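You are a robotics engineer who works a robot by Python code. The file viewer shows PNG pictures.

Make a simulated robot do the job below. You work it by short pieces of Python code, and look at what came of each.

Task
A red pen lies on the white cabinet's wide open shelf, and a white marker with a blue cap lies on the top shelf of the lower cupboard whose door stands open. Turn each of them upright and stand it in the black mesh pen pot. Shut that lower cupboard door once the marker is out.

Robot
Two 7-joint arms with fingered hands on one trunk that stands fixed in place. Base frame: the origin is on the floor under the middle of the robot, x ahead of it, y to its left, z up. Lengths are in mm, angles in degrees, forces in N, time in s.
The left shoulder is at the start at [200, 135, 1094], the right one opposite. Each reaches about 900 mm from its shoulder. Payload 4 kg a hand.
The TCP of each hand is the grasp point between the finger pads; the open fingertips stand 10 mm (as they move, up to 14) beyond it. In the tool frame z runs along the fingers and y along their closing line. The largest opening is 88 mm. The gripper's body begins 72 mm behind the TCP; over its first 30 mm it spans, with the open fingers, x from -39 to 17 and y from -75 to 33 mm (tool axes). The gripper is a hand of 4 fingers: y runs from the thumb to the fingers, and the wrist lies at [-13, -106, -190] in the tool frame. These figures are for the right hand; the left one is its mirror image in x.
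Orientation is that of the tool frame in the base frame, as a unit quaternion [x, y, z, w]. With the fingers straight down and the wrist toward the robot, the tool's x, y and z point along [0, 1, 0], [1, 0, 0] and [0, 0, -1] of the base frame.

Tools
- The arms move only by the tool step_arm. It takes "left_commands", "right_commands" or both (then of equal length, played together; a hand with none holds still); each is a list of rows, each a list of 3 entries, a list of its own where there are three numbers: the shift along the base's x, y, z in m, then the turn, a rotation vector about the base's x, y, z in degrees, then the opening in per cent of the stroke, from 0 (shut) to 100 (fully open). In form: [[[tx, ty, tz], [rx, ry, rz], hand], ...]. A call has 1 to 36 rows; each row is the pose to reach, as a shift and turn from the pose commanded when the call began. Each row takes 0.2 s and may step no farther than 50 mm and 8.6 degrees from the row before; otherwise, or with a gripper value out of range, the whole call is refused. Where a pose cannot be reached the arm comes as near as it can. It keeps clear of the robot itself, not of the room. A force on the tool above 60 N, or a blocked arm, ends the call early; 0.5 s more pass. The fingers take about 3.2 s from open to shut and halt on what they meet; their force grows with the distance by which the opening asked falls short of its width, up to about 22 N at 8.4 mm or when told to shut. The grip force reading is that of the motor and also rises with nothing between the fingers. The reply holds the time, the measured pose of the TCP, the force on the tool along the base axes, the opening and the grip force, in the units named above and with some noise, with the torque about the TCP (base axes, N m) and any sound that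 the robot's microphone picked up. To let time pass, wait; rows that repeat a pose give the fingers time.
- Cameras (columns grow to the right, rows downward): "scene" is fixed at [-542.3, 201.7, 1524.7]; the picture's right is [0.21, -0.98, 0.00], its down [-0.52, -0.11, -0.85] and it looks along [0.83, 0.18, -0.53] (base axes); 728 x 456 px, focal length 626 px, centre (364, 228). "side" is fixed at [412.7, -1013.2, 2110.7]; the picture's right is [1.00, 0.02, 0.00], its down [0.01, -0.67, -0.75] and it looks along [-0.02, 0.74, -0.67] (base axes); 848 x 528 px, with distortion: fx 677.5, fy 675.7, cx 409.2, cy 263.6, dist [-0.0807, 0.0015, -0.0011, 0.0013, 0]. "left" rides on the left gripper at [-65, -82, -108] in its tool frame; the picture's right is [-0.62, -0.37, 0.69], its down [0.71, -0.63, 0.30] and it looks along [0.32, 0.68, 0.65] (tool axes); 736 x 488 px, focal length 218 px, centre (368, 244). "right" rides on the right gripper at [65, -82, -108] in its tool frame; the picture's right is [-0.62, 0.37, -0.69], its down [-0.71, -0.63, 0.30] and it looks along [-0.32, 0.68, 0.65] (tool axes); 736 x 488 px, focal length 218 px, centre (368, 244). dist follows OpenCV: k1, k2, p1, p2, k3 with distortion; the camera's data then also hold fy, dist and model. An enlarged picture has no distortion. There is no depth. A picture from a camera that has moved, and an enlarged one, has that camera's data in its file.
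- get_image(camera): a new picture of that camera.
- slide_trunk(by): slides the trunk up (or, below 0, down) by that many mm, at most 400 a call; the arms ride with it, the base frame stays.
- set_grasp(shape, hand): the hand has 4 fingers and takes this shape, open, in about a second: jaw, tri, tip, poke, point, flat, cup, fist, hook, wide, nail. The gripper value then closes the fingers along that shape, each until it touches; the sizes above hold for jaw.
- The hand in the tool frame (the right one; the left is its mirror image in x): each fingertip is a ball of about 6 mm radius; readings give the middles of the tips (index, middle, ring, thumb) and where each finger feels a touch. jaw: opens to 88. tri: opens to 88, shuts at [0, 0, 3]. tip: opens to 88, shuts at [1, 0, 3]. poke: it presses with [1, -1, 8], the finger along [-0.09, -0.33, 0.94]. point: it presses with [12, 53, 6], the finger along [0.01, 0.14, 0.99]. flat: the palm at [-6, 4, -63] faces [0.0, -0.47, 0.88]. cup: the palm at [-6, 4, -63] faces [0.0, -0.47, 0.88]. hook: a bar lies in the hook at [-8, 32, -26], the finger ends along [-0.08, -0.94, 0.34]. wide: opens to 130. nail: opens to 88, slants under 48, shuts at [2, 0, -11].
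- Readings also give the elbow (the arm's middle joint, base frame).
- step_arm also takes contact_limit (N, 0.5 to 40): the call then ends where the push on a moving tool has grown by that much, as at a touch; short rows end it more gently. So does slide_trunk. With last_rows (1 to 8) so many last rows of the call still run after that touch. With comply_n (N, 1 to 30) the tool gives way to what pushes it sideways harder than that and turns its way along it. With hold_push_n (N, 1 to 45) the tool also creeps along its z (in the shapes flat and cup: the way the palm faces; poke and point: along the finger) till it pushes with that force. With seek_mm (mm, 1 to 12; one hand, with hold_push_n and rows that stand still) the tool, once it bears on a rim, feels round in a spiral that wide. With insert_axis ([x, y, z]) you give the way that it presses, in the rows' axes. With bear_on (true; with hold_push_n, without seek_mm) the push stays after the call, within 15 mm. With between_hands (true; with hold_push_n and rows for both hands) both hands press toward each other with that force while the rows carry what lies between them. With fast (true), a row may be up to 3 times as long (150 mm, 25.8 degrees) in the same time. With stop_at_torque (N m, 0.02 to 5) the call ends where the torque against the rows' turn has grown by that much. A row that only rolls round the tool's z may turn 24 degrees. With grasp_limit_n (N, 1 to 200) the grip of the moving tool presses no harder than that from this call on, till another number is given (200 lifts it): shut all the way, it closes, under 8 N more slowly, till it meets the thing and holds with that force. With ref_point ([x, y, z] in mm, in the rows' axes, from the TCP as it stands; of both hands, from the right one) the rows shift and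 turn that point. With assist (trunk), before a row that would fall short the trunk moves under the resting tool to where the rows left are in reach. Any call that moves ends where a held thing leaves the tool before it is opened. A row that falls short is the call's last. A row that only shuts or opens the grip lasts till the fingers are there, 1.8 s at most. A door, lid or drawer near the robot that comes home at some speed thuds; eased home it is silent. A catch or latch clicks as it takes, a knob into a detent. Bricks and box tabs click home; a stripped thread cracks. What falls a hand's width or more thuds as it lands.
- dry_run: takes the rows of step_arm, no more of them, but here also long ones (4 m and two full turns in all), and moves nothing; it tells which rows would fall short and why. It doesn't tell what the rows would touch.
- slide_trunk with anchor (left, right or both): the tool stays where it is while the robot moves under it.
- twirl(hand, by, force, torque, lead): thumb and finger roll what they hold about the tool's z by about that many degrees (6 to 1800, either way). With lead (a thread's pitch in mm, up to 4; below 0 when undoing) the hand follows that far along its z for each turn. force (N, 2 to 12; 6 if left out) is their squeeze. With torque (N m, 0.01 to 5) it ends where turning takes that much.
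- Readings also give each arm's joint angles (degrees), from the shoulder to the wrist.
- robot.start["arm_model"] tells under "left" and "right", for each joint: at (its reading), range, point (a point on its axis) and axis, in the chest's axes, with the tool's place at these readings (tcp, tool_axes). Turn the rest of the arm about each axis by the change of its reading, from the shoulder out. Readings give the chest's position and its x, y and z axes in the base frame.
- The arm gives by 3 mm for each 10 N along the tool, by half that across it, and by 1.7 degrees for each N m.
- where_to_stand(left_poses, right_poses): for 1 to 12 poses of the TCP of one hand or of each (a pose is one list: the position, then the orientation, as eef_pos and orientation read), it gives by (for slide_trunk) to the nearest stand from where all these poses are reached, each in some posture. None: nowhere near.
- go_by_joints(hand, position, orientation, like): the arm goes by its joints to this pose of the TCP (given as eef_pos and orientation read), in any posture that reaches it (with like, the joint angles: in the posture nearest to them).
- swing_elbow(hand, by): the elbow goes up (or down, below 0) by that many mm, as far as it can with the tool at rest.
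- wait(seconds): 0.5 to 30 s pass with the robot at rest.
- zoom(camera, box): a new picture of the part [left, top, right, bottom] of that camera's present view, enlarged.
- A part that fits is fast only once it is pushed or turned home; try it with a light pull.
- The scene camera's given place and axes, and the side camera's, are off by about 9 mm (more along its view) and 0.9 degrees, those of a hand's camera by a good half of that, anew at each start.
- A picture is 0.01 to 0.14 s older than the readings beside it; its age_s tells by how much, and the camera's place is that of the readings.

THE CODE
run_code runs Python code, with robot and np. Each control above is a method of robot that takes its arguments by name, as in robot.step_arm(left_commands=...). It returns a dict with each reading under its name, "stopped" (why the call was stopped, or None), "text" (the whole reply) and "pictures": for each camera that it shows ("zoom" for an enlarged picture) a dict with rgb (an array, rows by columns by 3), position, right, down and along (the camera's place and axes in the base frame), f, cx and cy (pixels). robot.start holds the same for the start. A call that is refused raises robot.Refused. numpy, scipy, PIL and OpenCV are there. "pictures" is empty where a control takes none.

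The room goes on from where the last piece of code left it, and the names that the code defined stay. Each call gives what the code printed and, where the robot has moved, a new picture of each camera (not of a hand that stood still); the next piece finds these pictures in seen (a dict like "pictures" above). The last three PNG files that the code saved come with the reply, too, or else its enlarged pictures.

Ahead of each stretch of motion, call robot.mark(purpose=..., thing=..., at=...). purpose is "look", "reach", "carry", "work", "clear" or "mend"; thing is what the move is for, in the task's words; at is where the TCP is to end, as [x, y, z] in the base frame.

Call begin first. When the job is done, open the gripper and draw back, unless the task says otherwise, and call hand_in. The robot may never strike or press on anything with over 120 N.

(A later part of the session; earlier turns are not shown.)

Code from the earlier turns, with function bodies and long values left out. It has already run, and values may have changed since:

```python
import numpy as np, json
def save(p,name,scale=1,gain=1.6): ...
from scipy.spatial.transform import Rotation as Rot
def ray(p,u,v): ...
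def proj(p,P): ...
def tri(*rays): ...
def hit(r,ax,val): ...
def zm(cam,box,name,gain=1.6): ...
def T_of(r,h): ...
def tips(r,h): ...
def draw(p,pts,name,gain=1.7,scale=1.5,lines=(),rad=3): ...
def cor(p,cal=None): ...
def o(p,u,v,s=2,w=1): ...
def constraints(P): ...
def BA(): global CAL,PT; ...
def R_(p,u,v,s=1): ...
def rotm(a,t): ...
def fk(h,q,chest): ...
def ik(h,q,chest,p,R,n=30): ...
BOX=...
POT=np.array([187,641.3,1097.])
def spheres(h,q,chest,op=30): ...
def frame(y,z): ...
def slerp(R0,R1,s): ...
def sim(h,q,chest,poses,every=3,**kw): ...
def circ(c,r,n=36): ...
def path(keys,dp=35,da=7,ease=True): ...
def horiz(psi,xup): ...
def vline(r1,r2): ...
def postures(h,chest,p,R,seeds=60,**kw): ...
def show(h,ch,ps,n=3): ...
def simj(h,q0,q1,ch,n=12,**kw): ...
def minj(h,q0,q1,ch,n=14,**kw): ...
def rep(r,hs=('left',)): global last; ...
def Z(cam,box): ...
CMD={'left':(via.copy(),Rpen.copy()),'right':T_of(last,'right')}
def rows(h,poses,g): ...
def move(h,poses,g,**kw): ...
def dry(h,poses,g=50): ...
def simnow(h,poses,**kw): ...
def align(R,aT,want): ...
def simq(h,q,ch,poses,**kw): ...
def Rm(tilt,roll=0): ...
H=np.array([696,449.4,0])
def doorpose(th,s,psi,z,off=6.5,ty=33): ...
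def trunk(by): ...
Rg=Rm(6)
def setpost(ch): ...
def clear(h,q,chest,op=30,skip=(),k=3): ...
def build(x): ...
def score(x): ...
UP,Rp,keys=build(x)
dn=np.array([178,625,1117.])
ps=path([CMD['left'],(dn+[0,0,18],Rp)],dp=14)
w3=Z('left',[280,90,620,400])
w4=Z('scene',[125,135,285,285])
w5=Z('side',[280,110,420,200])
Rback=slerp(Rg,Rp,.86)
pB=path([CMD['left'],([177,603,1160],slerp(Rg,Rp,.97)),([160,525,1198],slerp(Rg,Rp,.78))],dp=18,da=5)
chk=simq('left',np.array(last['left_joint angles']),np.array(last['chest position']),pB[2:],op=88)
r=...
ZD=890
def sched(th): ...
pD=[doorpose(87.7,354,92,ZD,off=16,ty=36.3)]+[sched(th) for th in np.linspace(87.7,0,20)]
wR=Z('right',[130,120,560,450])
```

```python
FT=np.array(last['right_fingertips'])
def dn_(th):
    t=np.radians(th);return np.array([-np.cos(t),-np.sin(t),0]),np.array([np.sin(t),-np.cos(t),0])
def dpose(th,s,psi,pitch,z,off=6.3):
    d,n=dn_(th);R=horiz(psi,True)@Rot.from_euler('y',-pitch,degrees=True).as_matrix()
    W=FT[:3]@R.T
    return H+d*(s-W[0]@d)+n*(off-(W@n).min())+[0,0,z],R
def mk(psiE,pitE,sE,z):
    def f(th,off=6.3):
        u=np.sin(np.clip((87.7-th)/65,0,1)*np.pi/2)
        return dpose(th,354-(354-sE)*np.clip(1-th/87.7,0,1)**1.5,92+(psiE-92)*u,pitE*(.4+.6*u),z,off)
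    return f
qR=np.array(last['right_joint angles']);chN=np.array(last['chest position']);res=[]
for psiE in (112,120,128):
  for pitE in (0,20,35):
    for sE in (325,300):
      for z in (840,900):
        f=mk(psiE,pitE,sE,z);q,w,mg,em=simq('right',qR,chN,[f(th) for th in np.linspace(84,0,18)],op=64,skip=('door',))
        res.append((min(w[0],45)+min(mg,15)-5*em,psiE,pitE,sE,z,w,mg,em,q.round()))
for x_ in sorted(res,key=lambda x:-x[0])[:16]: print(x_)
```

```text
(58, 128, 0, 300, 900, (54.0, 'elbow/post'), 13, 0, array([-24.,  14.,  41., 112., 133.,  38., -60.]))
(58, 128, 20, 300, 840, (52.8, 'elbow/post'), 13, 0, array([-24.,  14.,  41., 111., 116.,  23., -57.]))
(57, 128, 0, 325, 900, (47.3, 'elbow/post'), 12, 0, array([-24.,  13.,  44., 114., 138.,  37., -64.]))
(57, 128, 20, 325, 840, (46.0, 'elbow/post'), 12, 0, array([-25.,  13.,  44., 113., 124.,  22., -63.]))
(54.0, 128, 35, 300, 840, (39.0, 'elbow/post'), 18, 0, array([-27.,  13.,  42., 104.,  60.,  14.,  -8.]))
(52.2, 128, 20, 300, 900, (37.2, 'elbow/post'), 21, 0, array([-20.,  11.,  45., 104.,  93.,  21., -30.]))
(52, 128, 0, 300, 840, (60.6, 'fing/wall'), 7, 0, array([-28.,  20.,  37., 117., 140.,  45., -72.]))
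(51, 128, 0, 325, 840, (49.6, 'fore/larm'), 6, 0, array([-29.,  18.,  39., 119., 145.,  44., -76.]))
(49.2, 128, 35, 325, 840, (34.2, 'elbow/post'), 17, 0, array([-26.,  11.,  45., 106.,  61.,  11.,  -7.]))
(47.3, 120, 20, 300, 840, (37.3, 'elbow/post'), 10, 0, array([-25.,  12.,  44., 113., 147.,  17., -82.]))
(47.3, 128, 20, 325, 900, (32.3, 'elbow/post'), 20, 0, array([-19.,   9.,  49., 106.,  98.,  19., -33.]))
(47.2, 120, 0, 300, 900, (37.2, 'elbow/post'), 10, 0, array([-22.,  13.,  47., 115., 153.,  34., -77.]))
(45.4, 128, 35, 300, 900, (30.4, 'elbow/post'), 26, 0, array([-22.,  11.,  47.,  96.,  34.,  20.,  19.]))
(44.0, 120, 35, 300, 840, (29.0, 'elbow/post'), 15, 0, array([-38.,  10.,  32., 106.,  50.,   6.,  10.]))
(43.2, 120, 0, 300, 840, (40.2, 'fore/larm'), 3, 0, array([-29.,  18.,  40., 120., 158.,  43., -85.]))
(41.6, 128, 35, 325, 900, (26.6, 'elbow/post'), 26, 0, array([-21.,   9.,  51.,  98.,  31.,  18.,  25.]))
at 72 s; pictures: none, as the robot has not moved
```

```python
fD=mk(127,5,318,900);pre=fD(87.7,14)
pP=path([CMD['right'],(pre[0]+[3,-45,-15],pre[1]),pre],dp=18)
n=34;w=np.minimum(1,np.minimum(np.arange(n)*.17+.25,np.arange(n)[::-1]*.11+.25));ths=88.9-np.cumsum(w)/w.sum()*(88.9-4.5)
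pS=[fD(th) for th in ths]
print(simq('right',qR,chN,pP+pS,op=64,skip=('door',)))
t1=robot.dry_run(right_commands=rows('right',pP[-1:]+pS+[fD(0)],70))['text'];print(t1)
if t1.startswith('every row'):
    robot.mark(purpose='reach',thing='lower cupboard door',at=pre[0].tolist())
    r=move('right',pP,70)
    if not r['stopped'] and np.linalg.norm(r['right_contact_force'])<3:
        robot.mark(purpose='work',thing='lower cupboard door',at=fD(0)[0].tolist())
        r=move('right',pS,70)
```

```text
(array([-19.74,   7.1 ,  43.54, 116.37, 130.13,  35.4 , -56.38]), (29.4, 'fing/wall'), 14, 0)
every row is in reach
right fingertips at the last pose, as now bent (base frame): [[378.0, 443.0, 905.0], [380.0, 443.0, 891.0], [382.0, 440.0, 877.0], [319.0, 399.0, 900.0]]
stopped None t 74.2 chest [201.0, 0.1, 684.1]
  right {'eef_pos': [660.6, 90.9, 900.2], 'orientation': [0.498, 0.517, 0.484, -0.501], 'contact_force': [-0.4, 1.0, -0.1], 'gripper_width': 63.5, 'grip_force': 0.1, 'fingertips': [[4.9, 35.6, 3.0], [-9.5, 37.1, 3.0], [-22.5, 37.1, -0.4], [-0.1, -38.8, 3.4]], 'joint angles': [5.2, 6.3, 11.0, 117.2, 113.3, 55.6, -41.8], 'elbow': [273.1, -135.5, 1037.2]}
  extra {"right joints allow a turn about the tool's z of": [180.0, -150.0]}
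stopped None t 81.5 chest [200.9, 0.3, 684.2]
  right {'eef_pos': [350.5, 394.0, 899.8], 'orientation': [0.33, 0.658, 0.301, -0.606], 'contact_force': [-0.5, 0.2, -0.5], 'gripper_width': 64.0, 'grip_force': 0.0, 'fingertips': [[5.0, 37.2, 3.0], [-9.5, 37.1, 3.0], [-22.5, 37.1, -0.4], [-0.1, -38.8, 3.4]], 'joint angles': [-21.2, 6.5, 41.8, 116.4, 129.6, 35.4, -55.1], 'elbow': [255.2, -87.9, 1037.6]}
  extra {"right joints allow a turn about the tool's z of": [10.0, -150.0], 'heard': 'click'}
at 81 s; pictures: scene, right, side
```

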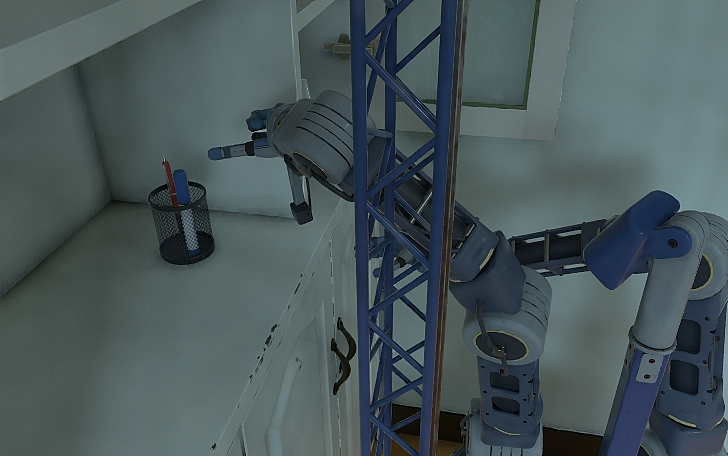

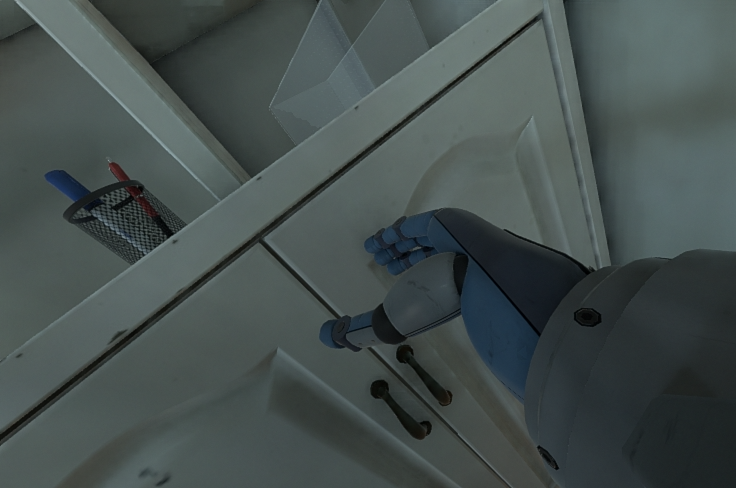

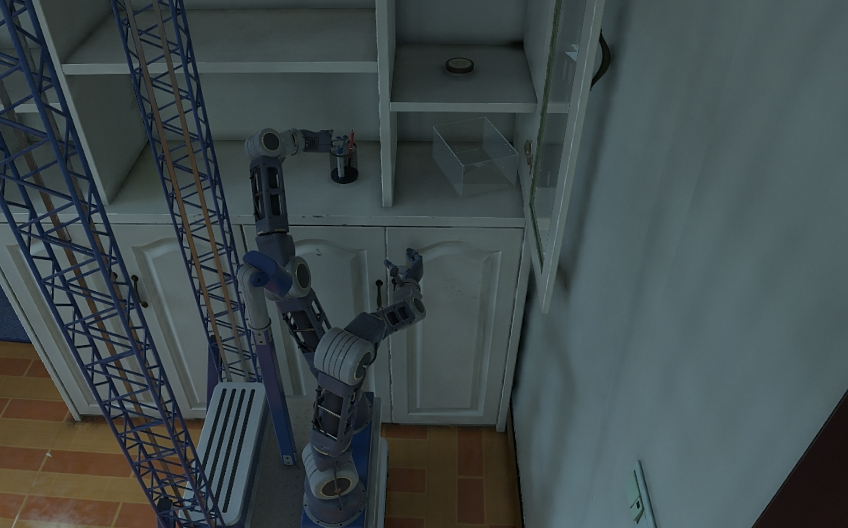

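```python
e1=Z('right',[190,180,350,290]);e2=Z('side',[350,205,550,325]);e3=Z('scene',[130,140,380,400])
draw(cor(e1),[],'a.png',scale=1.5,gain=2.2);draw(cor(e2),[PT['ubi']],'b.png',scale=1.5);draw(cor(e3),circ(POT,40.5,12),'c.png',scale=1.5)
```

```text
at 81 s; pictures: a.png, b.png, c.png
```

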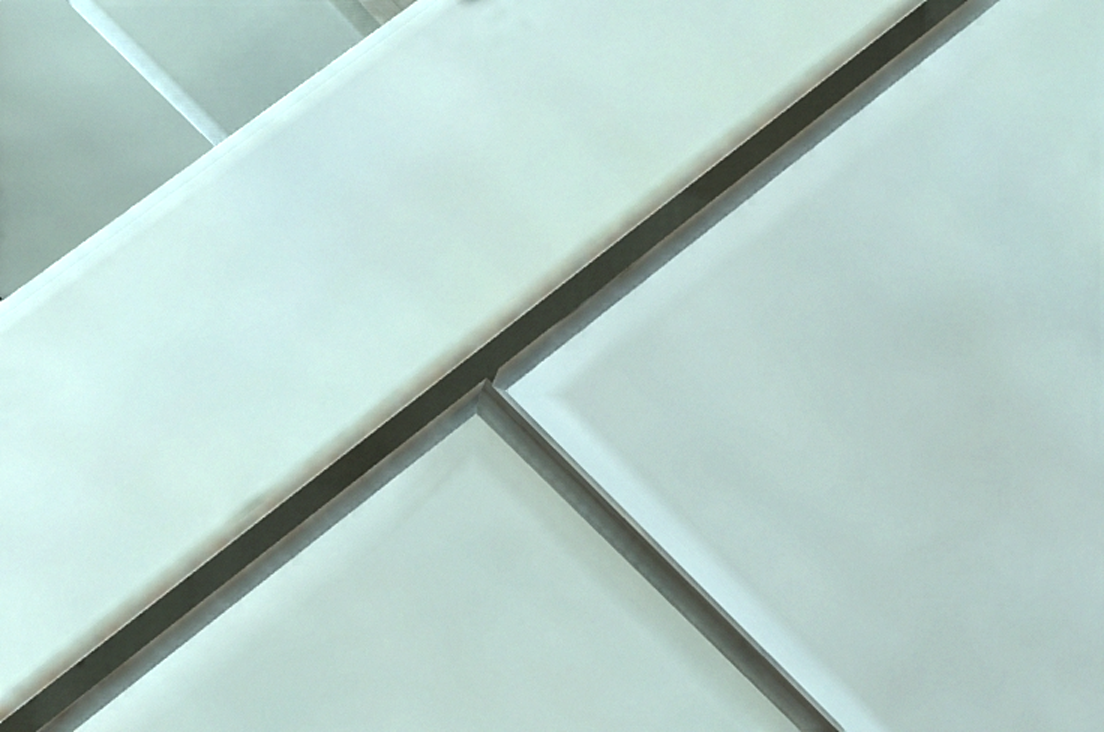

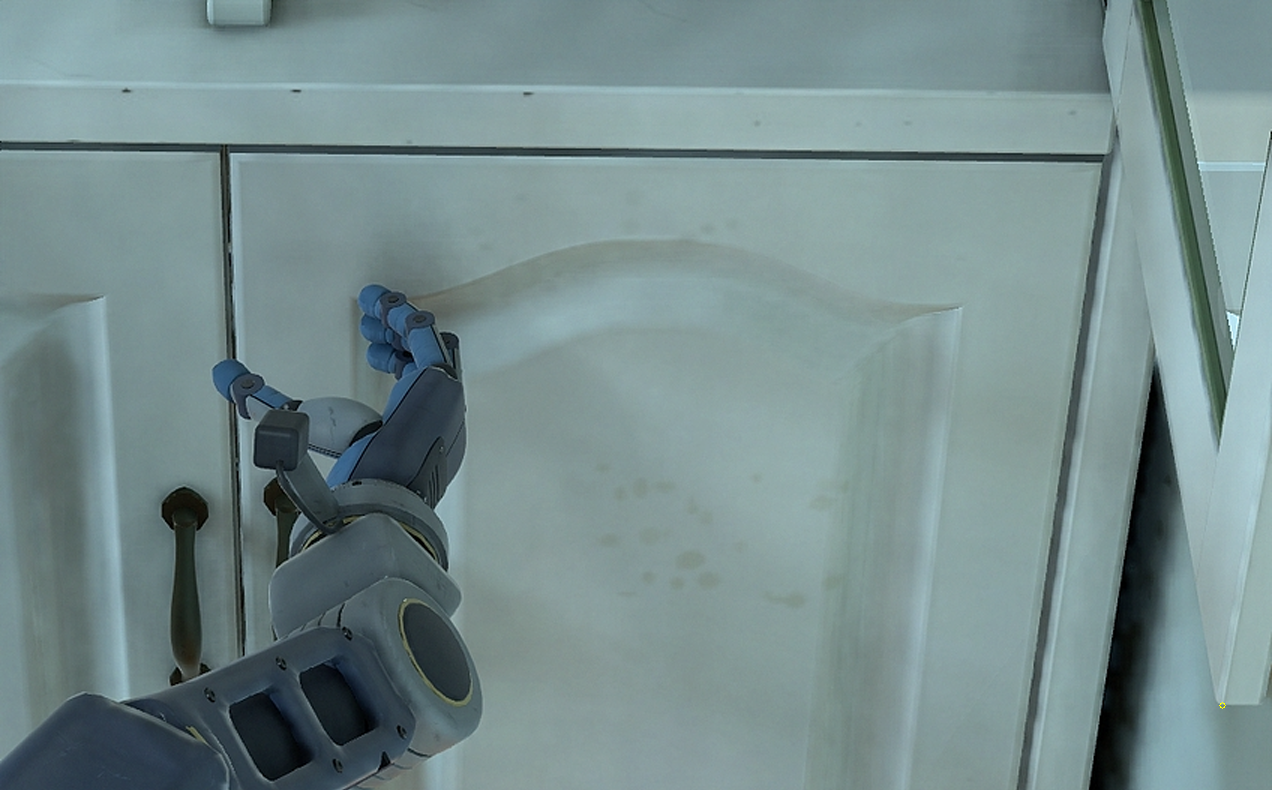

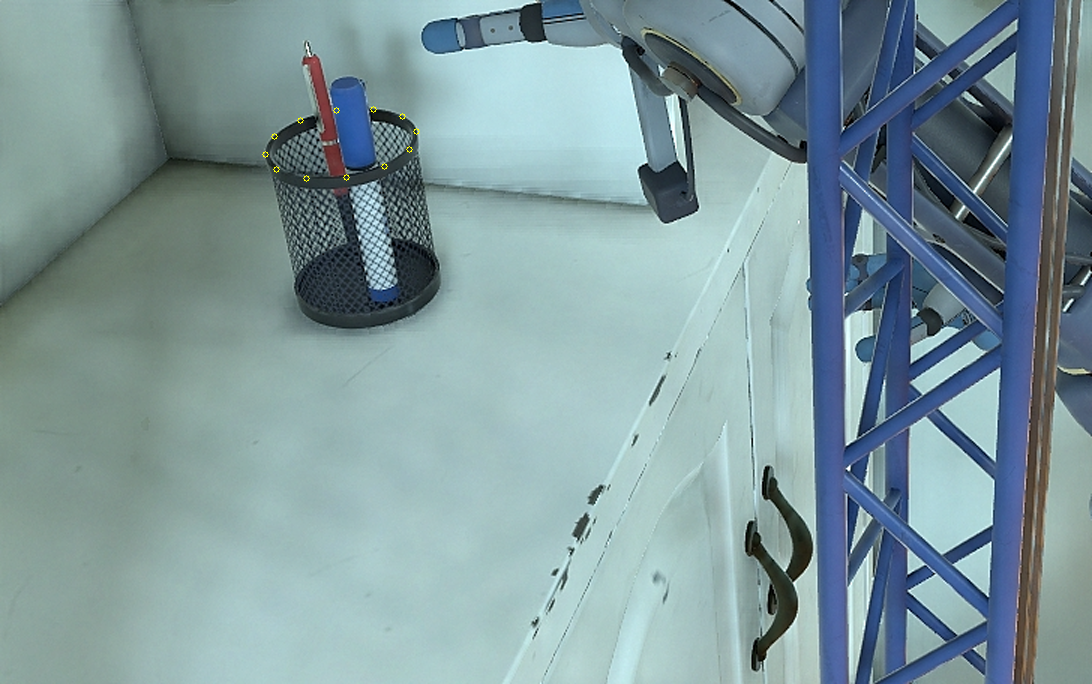

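```python
endR=CMD['right'][0]+[70,-105,0]
pE=path([CMD['right'],(endR,CMD['right'][1])],dp=22)
chk=simq('right',np.array(last['right_joint angles']),chN,pE,op=88,skip=('door',));print(chk)
robot.mark(purpose='clear',thing='lower cupboard door',at=endR.tolist())
if chk[1][0]>20 and chk[3]<1: r=move('right',pE,100)
e3=Z('scene',[120,140,260,280]);draw(cor(e3),[],'c.png',scale=1.3)
```

```text
(array([ -7.75,  -0.09,  32.  , 122.72, 110.51,  54.86, -40.69]), (75.6, 'fing/counter'), 24, 0)
stopped None t 83.4 chest [200.9, 0.2, 684.1]
  right {'eef_pos': [419.2, 287.5, 900.2], 'orientation': [0.33, 0.658, 0.301, -0.606], 'contact_force': [1.0, -0.5, 0.3], 'gripper_width': 81.9, 'grip_force': 0.0, 'fingertips': [[5.0, 48.3, 2.6], [-8.8, 49.7, 3.0], [-23.0, 50.9, 0.5], [-0.4, -51.2, 1.2]], 'joint angles': [-8.4, -0.6, 31.2, 122.9, 110.3, 55.0, -40.0], 'elbow': [223.6, -111.8, 1044.9]}
  extra {"right joints allow a turn about the tool's z of": [180.0, -150.0]}
at 84 s; pictures: scene, right, side, c.png
```

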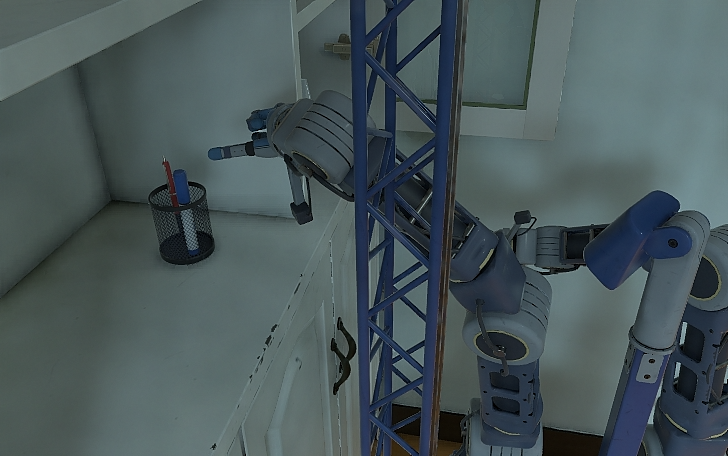

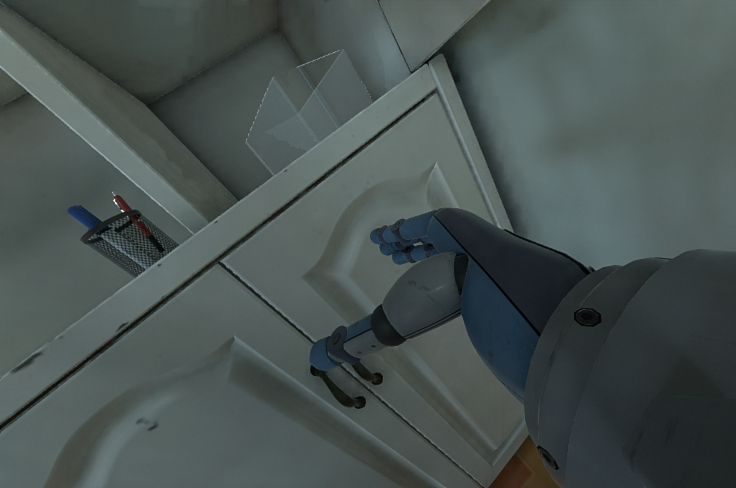

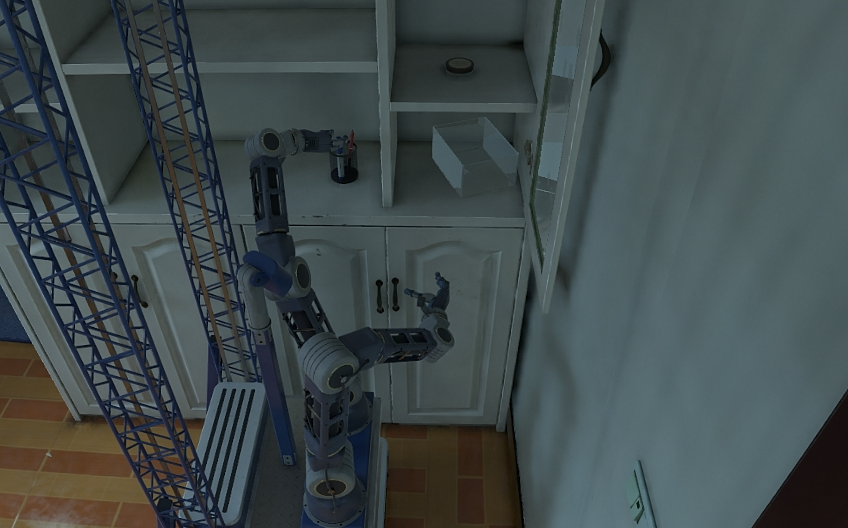

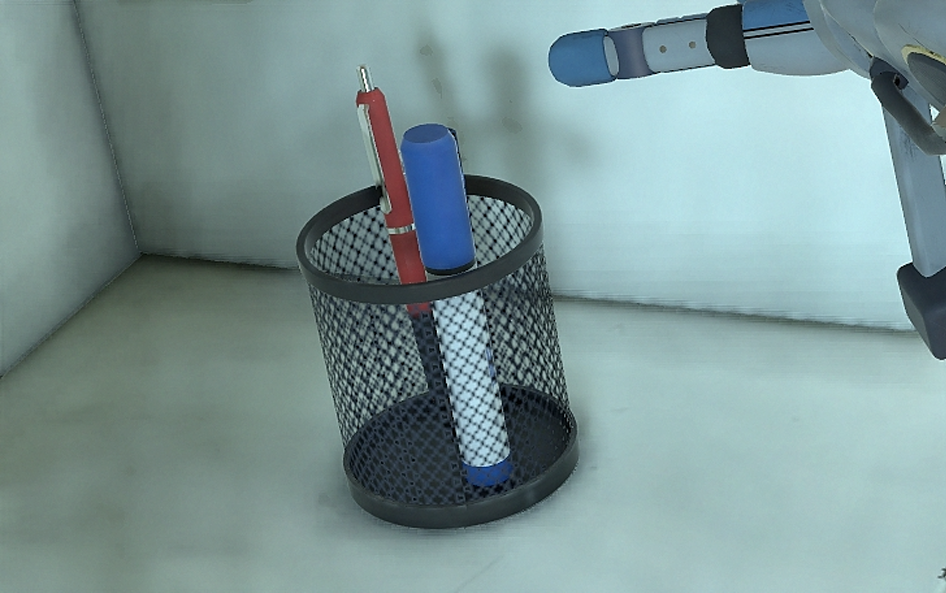

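Request:
hand_in()

```text
Handed in.
```

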